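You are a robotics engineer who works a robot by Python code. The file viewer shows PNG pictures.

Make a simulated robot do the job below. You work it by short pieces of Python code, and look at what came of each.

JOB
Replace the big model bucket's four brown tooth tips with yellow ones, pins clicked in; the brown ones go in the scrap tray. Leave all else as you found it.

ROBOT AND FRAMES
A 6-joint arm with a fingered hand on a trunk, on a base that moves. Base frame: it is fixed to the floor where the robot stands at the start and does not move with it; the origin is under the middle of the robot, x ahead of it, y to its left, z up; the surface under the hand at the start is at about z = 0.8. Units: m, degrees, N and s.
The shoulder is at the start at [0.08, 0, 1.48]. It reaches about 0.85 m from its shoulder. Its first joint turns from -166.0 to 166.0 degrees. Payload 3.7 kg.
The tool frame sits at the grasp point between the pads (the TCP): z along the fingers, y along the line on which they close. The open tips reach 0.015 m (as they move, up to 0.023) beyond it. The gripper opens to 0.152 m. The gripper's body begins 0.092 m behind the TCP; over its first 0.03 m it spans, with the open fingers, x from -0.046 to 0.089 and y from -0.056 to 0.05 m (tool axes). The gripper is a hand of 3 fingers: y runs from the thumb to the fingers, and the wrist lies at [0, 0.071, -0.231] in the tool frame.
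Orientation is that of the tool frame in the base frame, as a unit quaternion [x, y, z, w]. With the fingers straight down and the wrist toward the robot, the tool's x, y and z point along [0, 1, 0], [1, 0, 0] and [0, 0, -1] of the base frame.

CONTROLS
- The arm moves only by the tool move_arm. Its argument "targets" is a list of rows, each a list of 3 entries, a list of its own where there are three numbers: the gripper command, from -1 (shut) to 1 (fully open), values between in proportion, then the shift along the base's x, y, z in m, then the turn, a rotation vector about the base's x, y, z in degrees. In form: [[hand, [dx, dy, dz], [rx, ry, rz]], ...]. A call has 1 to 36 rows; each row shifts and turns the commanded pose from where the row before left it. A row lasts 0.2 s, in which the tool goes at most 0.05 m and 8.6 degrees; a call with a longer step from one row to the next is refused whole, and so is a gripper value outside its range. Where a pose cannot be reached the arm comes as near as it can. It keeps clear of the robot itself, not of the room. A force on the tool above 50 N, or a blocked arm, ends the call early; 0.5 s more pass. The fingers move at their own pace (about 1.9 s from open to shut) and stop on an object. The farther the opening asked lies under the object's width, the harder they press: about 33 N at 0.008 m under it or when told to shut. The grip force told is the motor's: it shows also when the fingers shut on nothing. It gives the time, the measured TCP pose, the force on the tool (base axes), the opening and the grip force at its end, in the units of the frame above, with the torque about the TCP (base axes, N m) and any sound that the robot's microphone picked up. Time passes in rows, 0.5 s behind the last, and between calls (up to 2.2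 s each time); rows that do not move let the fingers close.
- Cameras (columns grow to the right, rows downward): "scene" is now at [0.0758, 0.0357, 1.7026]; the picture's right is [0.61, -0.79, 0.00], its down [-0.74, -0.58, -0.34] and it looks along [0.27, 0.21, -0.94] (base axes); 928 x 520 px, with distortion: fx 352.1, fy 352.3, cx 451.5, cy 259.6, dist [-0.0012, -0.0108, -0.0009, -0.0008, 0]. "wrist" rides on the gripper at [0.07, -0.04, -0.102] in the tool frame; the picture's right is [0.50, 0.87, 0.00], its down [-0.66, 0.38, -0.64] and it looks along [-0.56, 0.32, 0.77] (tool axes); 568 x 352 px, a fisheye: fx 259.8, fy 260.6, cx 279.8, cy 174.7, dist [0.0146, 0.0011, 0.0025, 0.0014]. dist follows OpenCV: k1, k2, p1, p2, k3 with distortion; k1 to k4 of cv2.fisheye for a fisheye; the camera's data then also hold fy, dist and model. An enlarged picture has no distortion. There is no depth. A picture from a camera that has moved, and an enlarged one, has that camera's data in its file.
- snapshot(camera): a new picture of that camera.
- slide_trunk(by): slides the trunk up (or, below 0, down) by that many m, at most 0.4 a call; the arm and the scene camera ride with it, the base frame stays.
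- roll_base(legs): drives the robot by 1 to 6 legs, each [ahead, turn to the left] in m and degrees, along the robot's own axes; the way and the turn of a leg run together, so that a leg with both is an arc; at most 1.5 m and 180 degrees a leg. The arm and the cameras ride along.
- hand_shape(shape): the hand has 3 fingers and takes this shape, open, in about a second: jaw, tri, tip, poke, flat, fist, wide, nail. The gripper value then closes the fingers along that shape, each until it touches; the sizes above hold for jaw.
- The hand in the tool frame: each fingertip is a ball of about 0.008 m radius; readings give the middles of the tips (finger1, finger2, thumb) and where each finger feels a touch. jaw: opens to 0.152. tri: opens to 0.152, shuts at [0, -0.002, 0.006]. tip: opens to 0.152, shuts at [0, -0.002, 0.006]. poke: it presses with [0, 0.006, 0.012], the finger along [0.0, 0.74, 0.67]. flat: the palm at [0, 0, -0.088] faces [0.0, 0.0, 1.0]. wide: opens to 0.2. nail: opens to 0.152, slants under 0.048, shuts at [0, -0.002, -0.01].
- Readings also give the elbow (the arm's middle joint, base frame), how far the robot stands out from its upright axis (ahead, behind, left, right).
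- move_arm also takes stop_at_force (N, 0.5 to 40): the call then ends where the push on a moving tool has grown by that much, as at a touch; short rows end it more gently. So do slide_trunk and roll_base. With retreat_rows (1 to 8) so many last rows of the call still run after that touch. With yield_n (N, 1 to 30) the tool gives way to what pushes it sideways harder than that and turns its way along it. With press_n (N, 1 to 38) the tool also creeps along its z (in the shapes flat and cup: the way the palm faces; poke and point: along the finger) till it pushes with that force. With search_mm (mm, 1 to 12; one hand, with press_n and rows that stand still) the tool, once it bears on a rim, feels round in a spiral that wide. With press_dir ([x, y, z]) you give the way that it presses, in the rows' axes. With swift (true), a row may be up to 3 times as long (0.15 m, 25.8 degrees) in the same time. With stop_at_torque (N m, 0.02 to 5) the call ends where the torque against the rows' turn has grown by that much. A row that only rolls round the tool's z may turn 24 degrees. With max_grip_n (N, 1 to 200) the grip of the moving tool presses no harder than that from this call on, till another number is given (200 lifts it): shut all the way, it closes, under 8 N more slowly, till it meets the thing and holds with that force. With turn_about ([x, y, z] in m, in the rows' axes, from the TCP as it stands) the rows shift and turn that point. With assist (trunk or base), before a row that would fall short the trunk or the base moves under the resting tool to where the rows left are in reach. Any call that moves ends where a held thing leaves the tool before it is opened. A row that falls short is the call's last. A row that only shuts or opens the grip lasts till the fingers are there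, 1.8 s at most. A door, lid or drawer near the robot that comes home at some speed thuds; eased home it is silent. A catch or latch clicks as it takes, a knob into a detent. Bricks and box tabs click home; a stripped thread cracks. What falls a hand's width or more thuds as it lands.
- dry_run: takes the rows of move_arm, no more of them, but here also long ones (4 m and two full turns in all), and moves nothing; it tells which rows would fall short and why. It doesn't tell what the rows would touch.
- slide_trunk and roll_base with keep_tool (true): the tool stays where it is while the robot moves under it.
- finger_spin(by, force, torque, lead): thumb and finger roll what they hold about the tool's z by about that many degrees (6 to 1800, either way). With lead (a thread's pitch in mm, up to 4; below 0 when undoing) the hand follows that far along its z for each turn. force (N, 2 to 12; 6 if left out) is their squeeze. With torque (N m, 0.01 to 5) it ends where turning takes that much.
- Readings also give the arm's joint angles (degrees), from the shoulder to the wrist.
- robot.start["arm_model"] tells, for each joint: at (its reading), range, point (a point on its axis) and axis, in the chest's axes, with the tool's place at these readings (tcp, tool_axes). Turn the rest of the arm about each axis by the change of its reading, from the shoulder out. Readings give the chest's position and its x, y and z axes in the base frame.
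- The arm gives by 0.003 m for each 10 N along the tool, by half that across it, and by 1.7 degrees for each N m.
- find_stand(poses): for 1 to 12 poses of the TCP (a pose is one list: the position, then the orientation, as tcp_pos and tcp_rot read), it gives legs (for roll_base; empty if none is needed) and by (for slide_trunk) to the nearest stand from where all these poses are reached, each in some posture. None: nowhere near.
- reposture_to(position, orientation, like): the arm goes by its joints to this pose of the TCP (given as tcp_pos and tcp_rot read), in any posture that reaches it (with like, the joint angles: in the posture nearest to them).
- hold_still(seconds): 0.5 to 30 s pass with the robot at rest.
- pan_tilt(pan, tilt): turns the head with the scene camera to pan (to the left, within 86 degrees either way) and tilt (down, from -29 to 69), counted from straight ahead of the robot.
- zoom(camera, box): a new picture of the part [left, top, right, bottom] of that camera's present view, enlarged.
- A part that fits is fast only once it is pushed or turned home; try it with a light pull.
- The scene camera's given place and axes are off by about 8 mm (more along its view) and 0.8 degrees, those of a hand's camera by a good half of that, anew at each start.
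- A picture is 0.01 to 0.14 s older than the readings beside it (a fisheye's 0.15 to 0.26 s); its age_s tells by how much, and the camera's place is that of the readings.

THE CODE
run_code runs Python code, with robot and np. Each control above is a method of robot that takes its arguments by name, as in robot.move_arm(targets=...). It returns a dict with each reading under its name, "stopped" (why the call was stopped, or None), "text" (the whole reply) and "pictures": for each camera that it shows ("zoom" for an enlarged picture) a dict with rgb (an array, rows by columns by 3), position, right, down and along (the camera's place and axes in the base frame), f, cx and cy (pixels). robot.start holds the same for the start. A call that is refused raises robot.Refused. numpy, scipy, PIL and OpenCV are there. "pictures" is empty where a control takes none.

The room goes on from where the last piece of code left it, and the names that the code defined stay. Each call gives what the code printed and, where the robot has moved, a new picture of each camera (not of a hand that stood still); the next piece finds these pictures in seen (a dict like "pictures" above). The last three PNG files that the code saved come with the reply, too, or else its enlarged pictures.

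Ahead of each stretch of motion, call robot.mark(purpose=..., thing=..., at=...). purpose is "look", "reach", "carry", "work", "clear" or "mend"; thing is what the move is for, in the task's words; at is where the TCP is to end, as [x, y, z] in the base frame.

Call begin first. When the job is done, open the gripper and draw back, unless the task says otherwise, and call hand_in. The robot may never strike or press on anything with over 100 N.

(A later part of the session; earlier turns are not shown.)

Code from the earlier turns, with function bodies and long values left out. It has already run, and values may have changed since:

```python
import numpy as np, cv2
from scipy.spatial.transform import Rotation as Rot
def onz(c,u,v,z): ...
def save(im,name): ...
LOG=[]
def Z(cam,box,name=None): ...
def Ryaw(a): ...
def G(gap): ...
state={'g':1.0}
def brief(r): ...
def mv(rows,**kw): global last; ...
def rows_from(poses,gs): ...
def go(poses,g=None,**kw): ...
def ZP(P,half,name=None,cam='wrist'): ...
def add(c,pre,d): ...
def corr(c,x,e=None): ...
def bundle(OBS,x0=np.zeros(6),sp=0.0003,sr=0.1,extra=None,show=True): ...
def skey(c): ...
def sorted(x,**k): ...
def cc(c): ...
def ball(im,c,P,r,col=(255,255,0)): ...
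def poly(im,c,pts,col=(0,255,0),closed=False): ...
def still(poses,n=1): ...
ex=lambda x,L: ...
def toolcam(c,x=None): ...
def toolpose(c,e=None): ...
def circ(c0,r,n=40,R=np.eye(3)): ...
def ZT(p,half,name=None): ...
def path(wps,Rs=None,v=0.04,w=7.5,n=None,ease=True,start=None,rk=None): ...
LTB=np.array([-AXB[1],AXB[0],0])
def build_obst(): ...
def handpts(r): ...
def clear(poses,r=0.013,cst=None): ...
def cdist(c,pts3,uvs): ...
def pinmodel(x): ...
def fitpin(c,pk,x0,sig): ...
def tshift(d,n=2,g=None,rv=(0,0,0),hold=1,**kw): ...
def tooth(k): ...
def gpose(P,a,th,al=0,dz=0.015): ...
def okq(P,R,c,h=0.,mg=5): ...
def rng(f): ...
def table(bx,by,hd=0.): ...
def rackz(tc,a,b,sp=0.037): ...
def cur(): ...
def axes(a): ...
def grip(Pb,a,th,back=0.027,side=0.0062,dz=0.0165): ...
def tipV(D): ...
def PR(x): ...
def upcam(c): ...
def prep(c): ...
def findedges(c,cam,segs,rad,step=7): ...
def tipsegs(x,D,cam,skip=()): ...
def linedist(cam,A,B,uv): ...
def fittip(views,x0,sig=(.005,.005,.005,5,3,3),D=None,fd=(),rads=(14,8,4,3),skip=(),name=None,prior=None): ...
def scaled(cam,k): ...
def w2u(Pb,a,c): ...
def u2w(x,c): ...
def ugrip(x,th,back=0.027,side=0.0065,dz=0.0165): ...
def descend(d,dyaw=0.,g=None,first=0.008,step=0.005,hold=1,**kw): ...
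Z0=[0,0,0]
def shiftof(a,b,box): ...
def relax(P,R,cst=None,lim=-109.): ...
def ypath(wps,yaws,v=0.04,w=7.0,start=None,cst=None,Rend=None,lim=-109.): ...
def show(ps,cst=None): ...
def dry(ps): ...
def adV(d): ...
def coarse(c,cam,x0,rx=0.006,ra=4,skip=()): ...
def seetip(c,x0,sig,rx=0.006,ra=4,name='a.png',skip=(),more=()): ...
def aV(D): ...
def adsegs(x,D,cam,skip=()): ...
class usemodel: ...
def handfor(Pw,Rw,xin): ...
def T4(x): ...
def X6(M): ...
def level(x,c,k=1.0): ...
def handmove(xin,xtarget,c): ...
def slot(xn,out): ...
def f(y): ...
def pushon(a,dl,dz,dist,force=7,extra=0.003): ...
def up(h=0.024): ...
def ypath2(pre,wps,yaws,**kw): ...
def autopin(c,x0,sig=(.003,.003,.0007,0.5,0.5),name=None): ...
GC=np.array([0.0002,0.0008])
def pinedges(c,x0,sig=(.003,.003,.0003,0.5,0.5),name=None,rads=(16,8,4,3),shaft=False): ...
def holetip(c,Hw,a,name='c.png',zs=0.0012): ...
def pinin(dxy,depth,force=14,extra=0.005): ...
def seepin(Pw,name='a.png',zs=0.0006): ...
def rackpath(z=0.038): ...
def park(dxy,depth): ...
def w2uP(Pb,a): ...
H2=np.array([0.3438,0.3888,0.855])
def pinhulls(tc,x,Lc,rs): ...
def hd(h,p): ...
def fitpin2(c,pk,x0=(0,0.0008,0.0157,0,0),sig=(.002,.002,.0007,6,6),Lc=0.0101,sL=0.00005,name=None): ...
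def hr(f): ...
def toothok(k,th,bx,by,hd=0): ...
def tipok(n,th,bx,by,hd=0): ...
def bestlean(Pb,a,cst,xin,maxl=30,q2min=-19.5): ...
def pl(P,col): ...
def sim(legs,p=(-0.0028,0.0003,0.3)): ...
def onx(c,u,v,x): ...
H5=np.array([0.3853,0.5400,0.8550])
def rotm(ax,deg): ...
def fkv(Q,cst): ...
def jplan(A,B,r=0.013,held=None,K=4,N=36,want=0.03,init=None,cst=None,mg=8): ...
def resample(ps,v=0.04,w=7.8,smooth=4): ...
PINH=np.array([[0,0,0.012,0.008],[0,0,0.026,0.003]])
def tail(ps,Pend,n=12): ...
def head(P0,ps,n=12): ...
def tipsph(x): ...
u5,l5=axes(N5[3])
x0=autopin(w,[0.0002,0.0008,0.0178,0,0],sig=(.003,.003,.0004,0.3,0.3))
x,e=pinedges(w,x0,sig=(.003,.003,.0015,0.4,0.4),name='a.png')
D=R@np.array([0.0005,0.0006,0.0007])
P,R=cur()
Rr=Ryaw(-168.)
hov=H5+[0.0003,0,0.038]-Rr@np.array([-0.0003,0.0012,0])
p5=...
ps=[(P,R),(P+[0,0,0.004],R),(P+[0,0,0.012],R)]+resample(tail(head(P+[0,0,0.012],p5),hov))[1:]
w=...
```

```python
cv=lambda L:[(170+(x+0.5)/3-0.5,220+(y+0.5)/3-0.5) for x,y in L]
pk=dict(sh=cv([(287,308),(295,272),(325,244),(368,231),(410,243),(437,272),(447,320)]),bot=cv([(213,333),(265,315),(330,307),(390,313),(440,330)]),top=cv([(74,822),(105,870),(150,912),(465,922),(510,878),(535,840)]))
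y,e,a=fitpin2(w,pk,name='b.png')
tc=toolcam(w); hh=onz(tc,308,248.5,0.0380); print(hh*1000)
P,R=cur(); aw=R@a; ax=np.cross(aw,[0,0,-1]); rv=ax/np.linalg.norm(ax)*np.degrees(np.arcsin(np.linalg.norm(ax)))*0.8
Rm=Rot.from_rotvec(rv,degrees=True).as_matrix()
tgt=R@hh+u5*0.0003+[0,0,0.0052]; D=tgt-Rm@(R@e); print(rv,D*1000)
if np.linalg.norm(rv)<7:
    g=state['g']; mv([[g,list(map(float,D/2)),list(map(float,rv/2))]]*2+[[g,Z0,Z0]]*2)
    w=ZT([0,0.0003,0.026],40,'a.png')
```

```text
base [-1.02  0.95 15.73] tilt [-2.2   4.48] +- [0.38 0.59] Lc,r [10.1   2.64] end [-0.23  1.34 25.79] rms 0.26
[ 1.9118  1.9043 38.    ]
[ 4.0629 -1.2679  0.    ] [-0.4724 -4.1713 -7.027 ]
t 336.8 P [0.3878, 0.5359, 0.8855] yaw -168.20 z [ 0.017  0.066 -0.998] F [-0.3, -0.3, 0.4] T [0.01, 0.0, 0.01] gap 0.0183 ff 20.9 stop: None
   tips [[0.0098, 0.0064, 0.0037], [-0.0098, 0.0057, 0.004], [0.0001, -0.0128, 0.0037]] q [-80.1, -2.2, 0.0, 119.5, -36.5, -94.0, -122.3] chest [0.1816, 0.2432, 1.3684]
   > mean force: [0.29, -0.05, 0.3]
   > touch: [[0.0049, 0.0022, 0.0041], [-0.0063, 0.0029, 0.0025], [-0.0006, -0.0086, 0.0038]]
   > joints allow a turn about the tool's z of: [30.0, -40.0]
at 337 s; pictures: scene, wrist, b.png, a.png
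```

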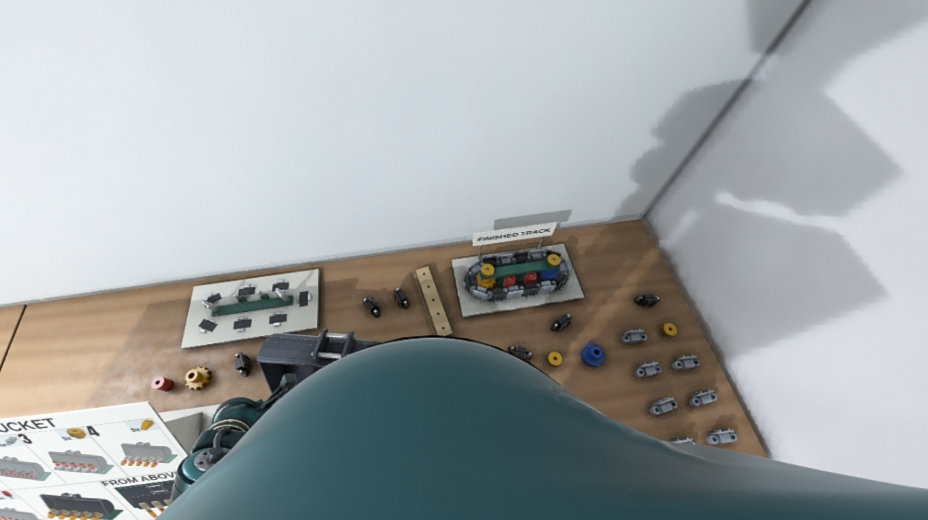

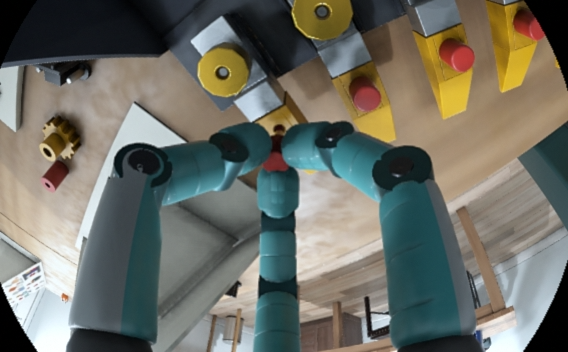

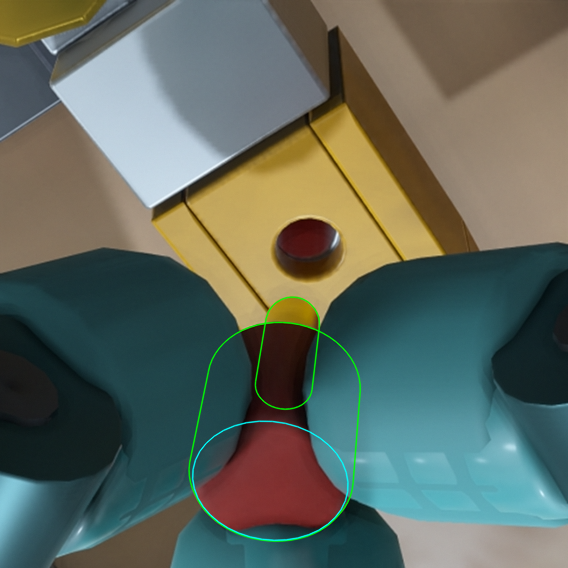

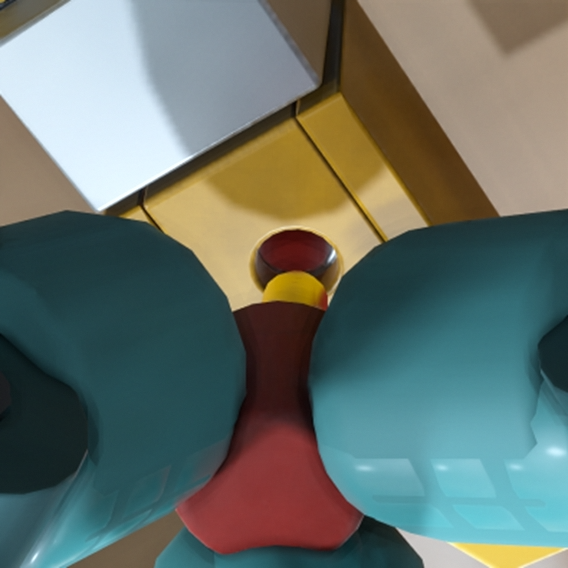

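```python
tc=toolcam(w); hh=onz(tc,296,266,0.0309); P,R=cur(); off=R@(hh-e); print(hh*1000,off*1000)
Dw=off*[1,1,0]+u5*0.0002; dxy=(R.T@Dw)[:2]; print(dxy*1000)
robot.mark(purpose='work',thing='pin of tooth 5',at=[0.387,0.537,0.868])
pinin(dxy,0.0153,force=15,extra=0.0115)
w4=ZT([0,0.0003,0.016],48,'a.png')
```

```text
[ 0.113   1.2351 30.9   ] [ 0.267   0.0217 -5.1168]
[ 0.1247 -0.4436]
t 340.2 P [0.3873, 0.5361, 0.8678] yaw -168.21 z [ 0.022  0.072 -0.997] F [-0.9, 2.1, 1.9] T [-0.02, 0.04, 0.01] gap 0.0192 ff 21.3 stop: stopped in row 14: the force on the tool changed by as much as was asked; the commanded pose now lies on the row's line, as far along as the tool got
   tips [[0.0092, 0.0046, 0.0027], [-0.0098, 0.0057, 0.004], [0.0001, -0.0128, 0.0037]] q [-80.3, -3.4, 0.0, 116.4, -36.7, -90.3, -119.5] chest [0.1803, 0.2436, 1.3692]
   > touch: [[0.005, 0.0021, 0.0031], [-0.0066, 0.003, 0.0035], [-0.0002, -0.0077, 0.0026]]
   > joints allow a turn about the tool's z of: [40.0, -40.0]
   > heard: snap
   > stopped in row 14: the force on the tool changed by as much as was asked; the commanded pose now lies on the row's line, as far along as the tool got
at 340 s; pictures: scene, wrist, a.png
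```

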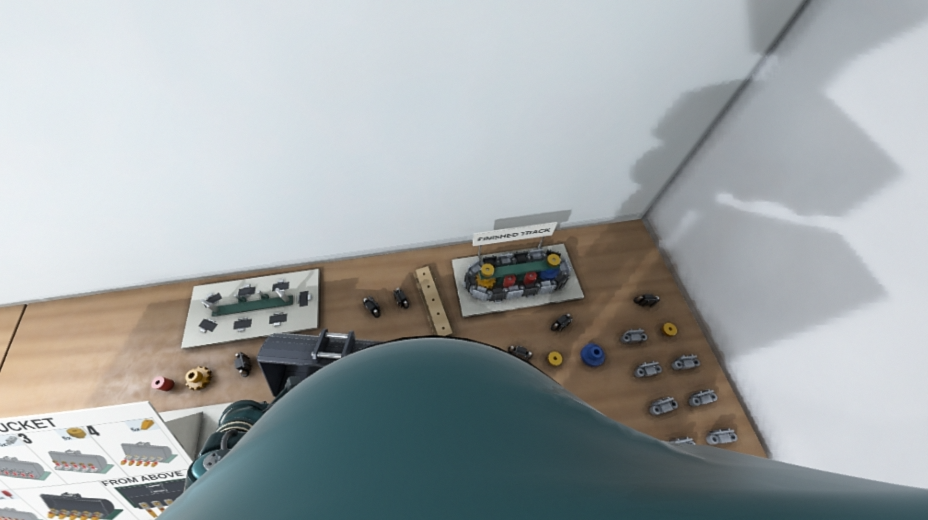

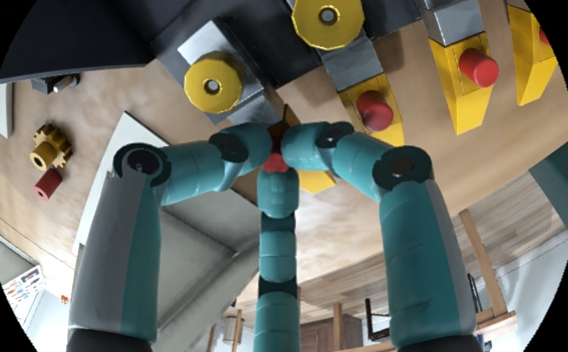

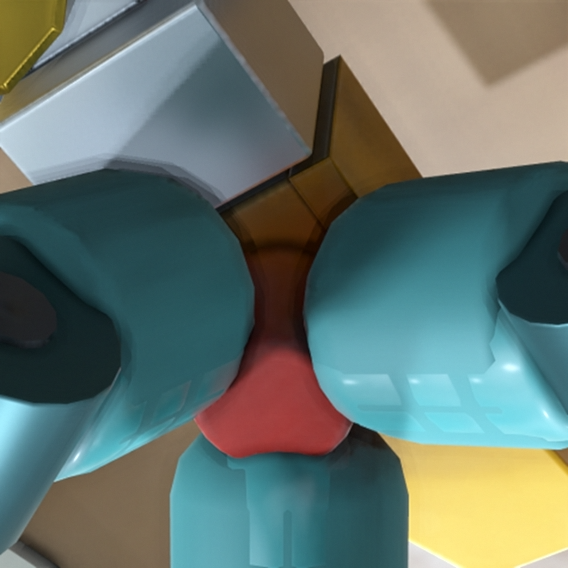

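```python
g=state['g']
r=mv([[g,[0,0.0001,0.001],Z0]]*4+[[g,Z0,Z0]]*3,stop_at_force=7)
w4=ZT([0,0.0003,0.016],48,'a.png')
```

```text
t 341.7 P [0.3884, 0.5373, 0.8689] yaw -168.21 z [ 0.022  0.072 -0.997] F [-1.2, 1.1, -4.7] T [-0.02, 0.0, 0.01] gap 0.0191 ff 20.5 stop: None
   tips [[0.0092, 0.0046, 0.0027], [-0.0098, 0.0057, 0.004], [0.0001, -0.0128, 0.0037]] q [-80.3, -3.4, 0.0, 116.6, -36.7, -90.6, -119.5] chest [0.181, 0.2437, 1.3679]
   > mean force: [-0.46, 0.85, -4.33]
   > touch: [[0.0043, 0.0021, 0.0036], [-0.0059, 0.0021, 0.0032], [0.0, -0.008, 0.0041]]
   > joints allow a turn about the tool's z of: [40.0, -40.0]
at 342 s; pictures: scene, wrist, a.png
```

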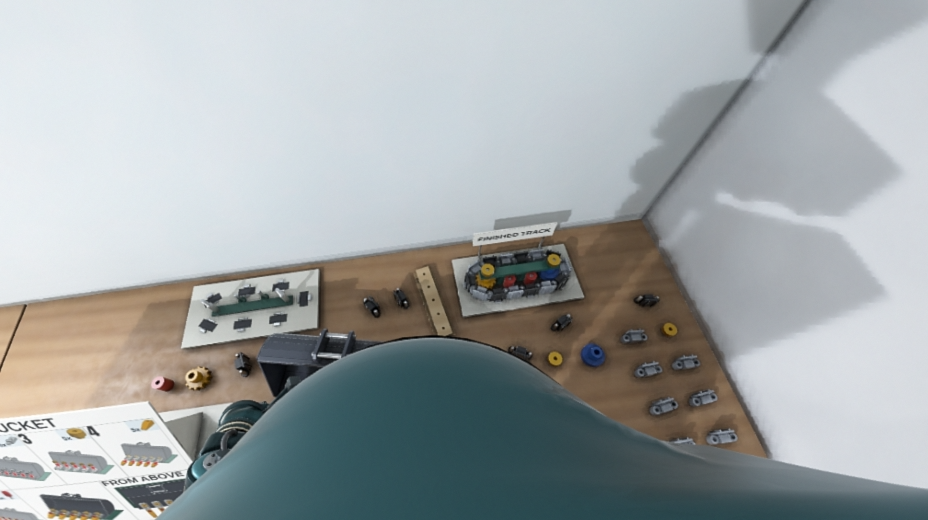

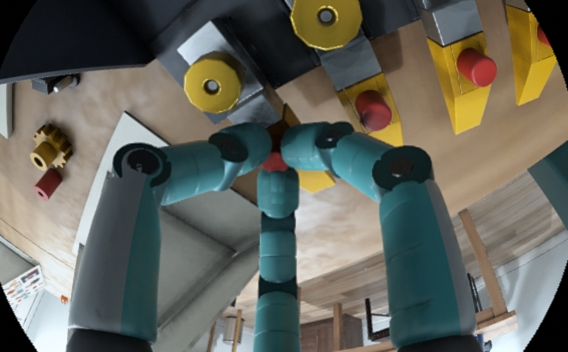

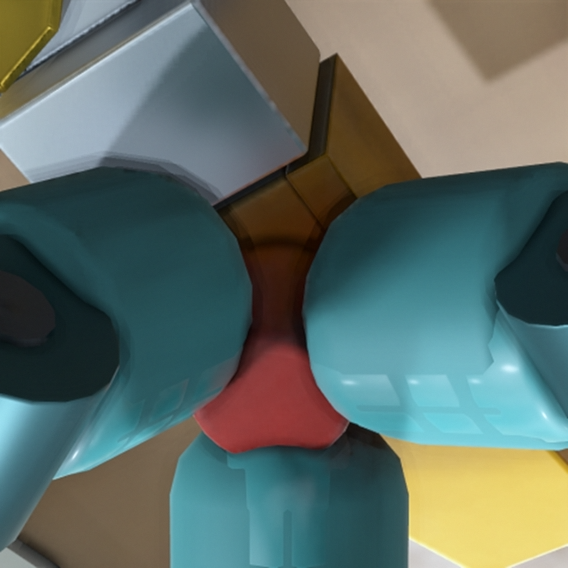

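```python
robot.mark(purpose='clear',thing='pin of tooth 5',at=[0.335,0.505,0.94])
P,R=cur(); P=P+[0,0,0.002]; Pe=np.array([0.335,0.505,0.94]); Re=relax(Pe,Ryaw(-172.),lim=-108.)
ps=[(P,R)]*2+path([P+[0,0,0.024],[0.365,0.525,0.922],Pe],Re,v=0.03,start=(P,R)); show(ps[-2:]); clear(ps[4:],0.04)
if dry(ps):
    ps=still(ps,3); n=len(ps)-1
    go(ps,[G(0.028)]*4+[G(0.045)]+[G(0.06)]*(n-5),max_grip_n=200)
    wa=Z('wrist',[150,0,330,150],'a.png'); wb=Z('wrist',[300,0,520,150],'b.png')
print([(p['id'],np.round(p['tcp_pos'],4).tolist()) for p in LOG if p['cam']=='wrist' and abs(p['tcp_pos'][0]-0.332)<0.008 and abs(p['tcp_pos'][1]-0.338)<0.008])
```

```text
[0.3416 0.5096 0.9372] yaw -168 tilt 6 [ -92.   -5.  134.  -45. -107. -122.]
[0.335 0.505 0.94 ] yaw -168 tilt 7 [ -94.   -6.  135.  -46. -108. -121.]
clearance (np.float64(0.0233), 0, 24, array([0.426, 0.546, 0.895]), array([0.431, 0.528, 0.866]))
dry: every row is in reach
t 345.7 P [0.3367, 0.5027, 0.9396] yaw -167.83 z [ 0.064  0.095 -0.993] F [-0.5, 0.0, -0.1] T [-0.02, 0.02, -0.01] gap 0.0612 ff 0.1 stop: None
   tips [[0.0334, 0.019, 0.0062], [-0.0327, 0.0194, 0.0059], [0.0001, -0.0392, 0.0054]] q [-93.4, -5.8, 0.0, 134.9, -45.7, -107.7, -121.7] chest [0.181, 0.2433, 1.368]
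   > mean force: [0.16, -0.18, 0.22]
   > joints allow a turn about the tool's z of: [10.0, -50.0]
[(13, [0.3262, 0.3395, 0.8914]), (14, [0.3262, 0.3395, 0.8914]), (15, [0.3262, 0.3395, 0.8914]), (16, [0.3262, 0.3395, 0.8914]), (17, [0.3262, 0.3395, 0.8914]), (18, [0.3262, 0.3395, 0.8914]), (21, [0.3262, 0.3395, 0.8914]), (23, [0.3294, 0.3367, 0.8838]), (24, [0.3294, 0.3367, 0.8838]), (25, [0.3311, 0.3381, 0.8684]), (26, [0.3297, 0.3383, 0.8697]), (27, [0.3302, 0.338, 0.9036]), (28, [0.3302, 0.338, 0.9036]), (74, [0.3329, 0.3363, 0.8913]), (75, [0.3329, 0.3363, 0.8913]), (76, [0.3308, 0.3375, 0.8684]), (77, [0.3318, 0.3376, 0.8667]), (78, [0.3293, 0.3367, 0.8675]), (79, [0.3292, 0.3367, 0.8672])]
at 346 s; pictures: scene, wrist, a.png, b.png
```

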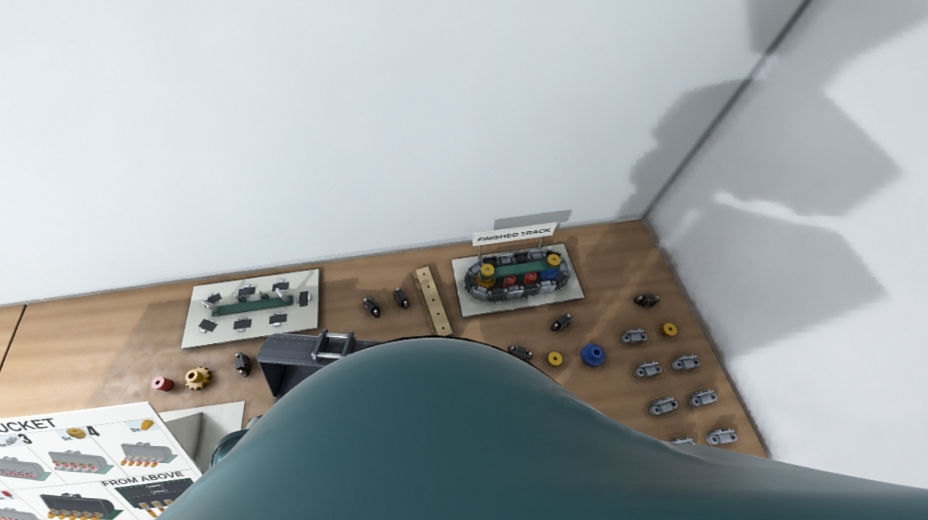

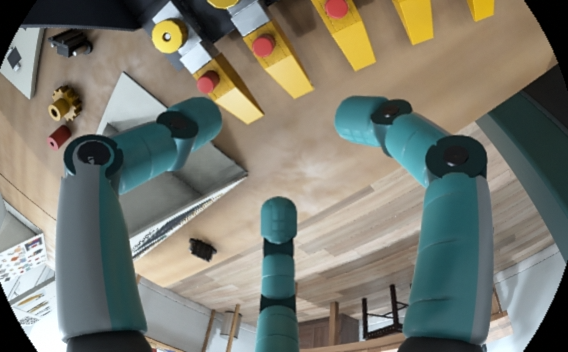

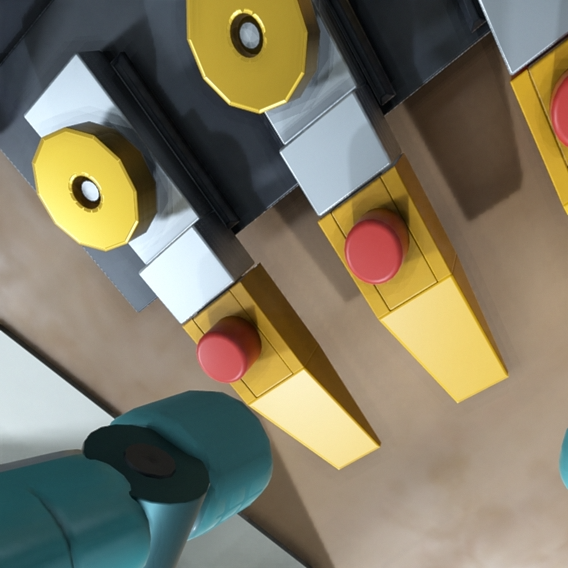

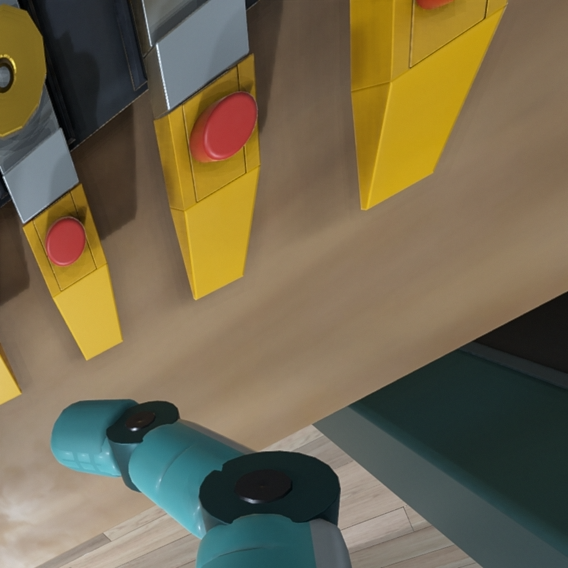

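```python
wc=Z('wrist',[360,0,520,10],'a.png')
ims=[cv2.resize(LOG[i]['rgb'],(450,450)) for i in (76,77,78,79)]
save(np.vstack([np.hstack(ims[:2]),np.hstack(ims[2:])]),'b.png')
print([(i,LOG[i]['f'],LOG[i]['rgb'].shape) for i in (76,77,78,79)])
```

```text
[(76, 1579.1, (568, 568, 3)), (77, 1579.1, (568, 568, 3)), (78, 1579.1, (568, 568, 3)), (79, 1164.2, (568, 568, 3))]
at 346 s; pictures: a.png, b.png
```

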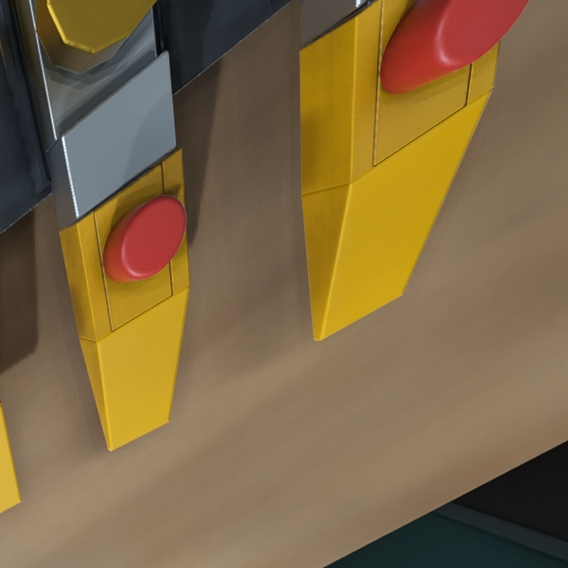

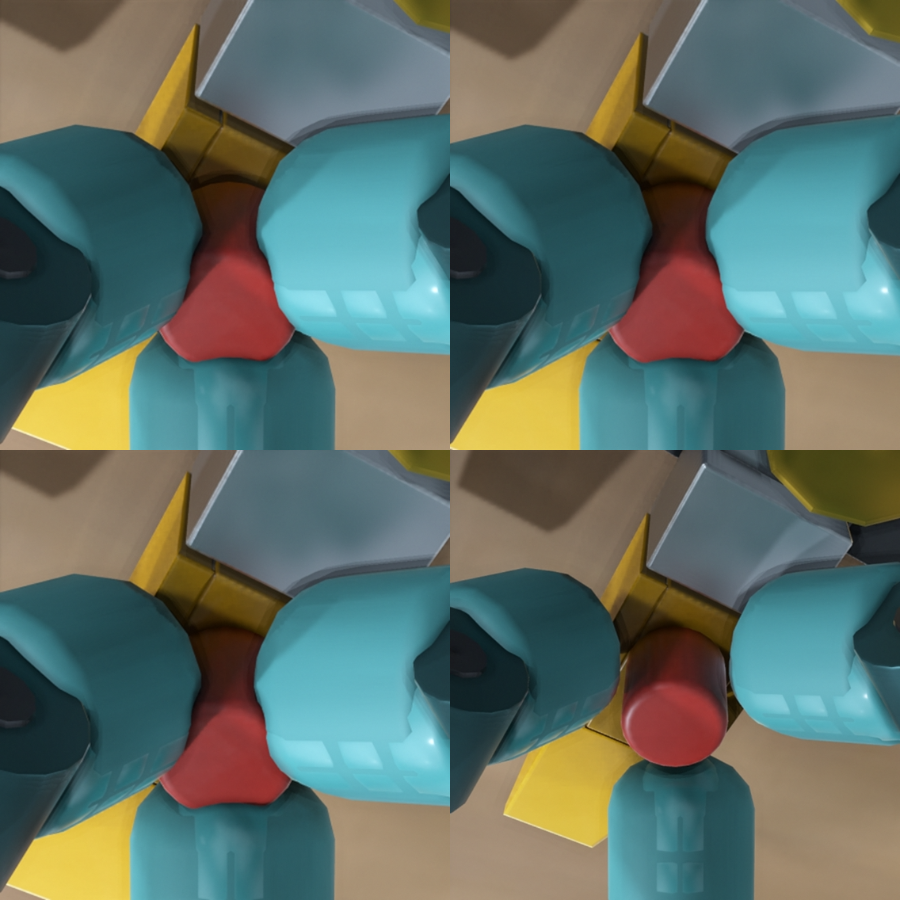

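```python
robot.mark(purpose='clear',thing='bucket',at=[0.336,0.503,1.04])
last=robot.slide_trunk(by=0.1); brief(last)
wa=ZP(H2+LTB*0.052,125,'a.png')
zs=Z('scene',[160,200,760,460],'b.png')
```

```text
t 347.4 P [0.3369, 0.5038, 1.0387] yaw -167.82 z [ 0.06   0.093 -0.994] F [-0.3, 0.1, 0.6] T [0.02, 0.01, 0.01] gap 0.0612 ff 0.1 stop: None
   tips [[0.0334, 0.019, 0.0062], [-0.0327, 0.0194, 0.0059], [0.0001, -0.0392, 0.0054]] q [-93.5, -5.6, 0.0, 135.0, -45.8, -108.1, -121.9] chest [0.1815, 0.2428, 1.4648]
at 347 s; pictures: scene, wrist, a.png, b.png
```

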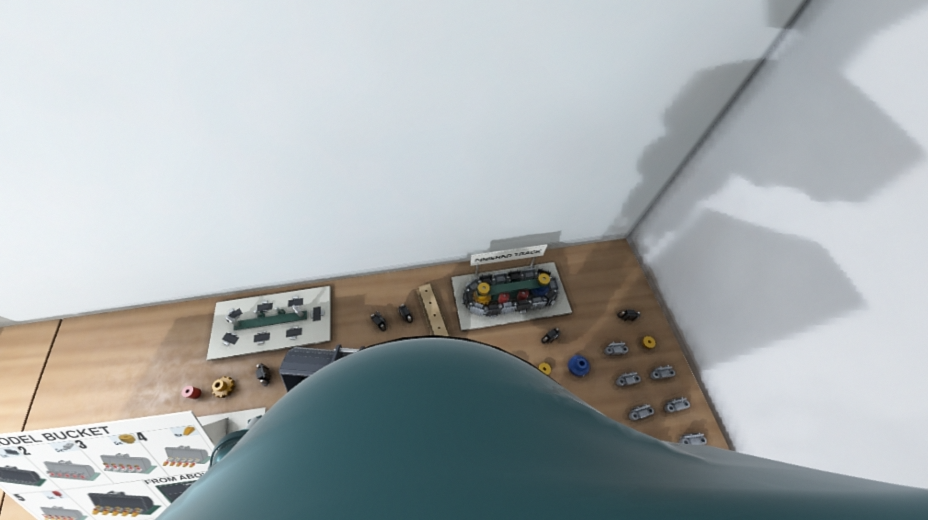

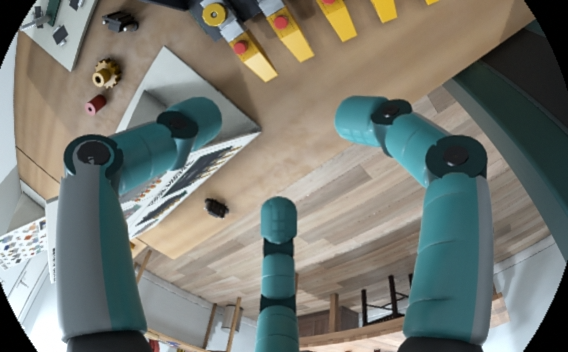

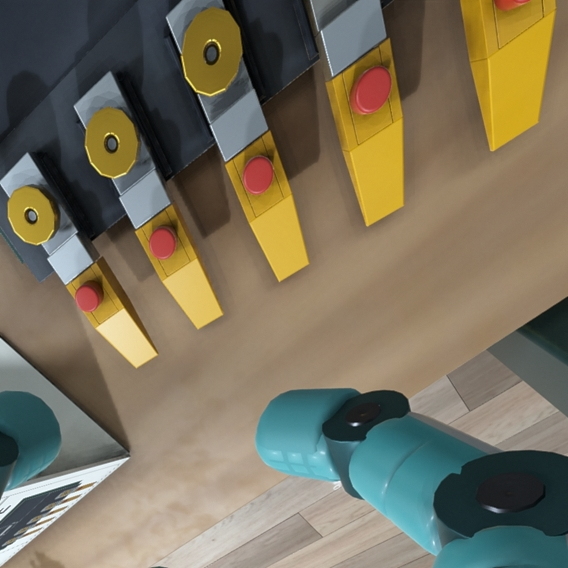

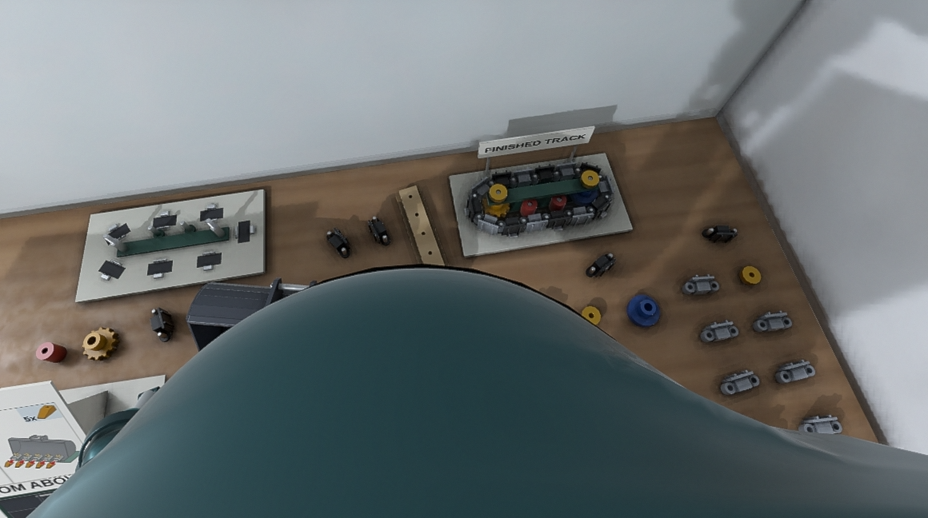

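Request:
hand_in()

```text
Handed in.
```

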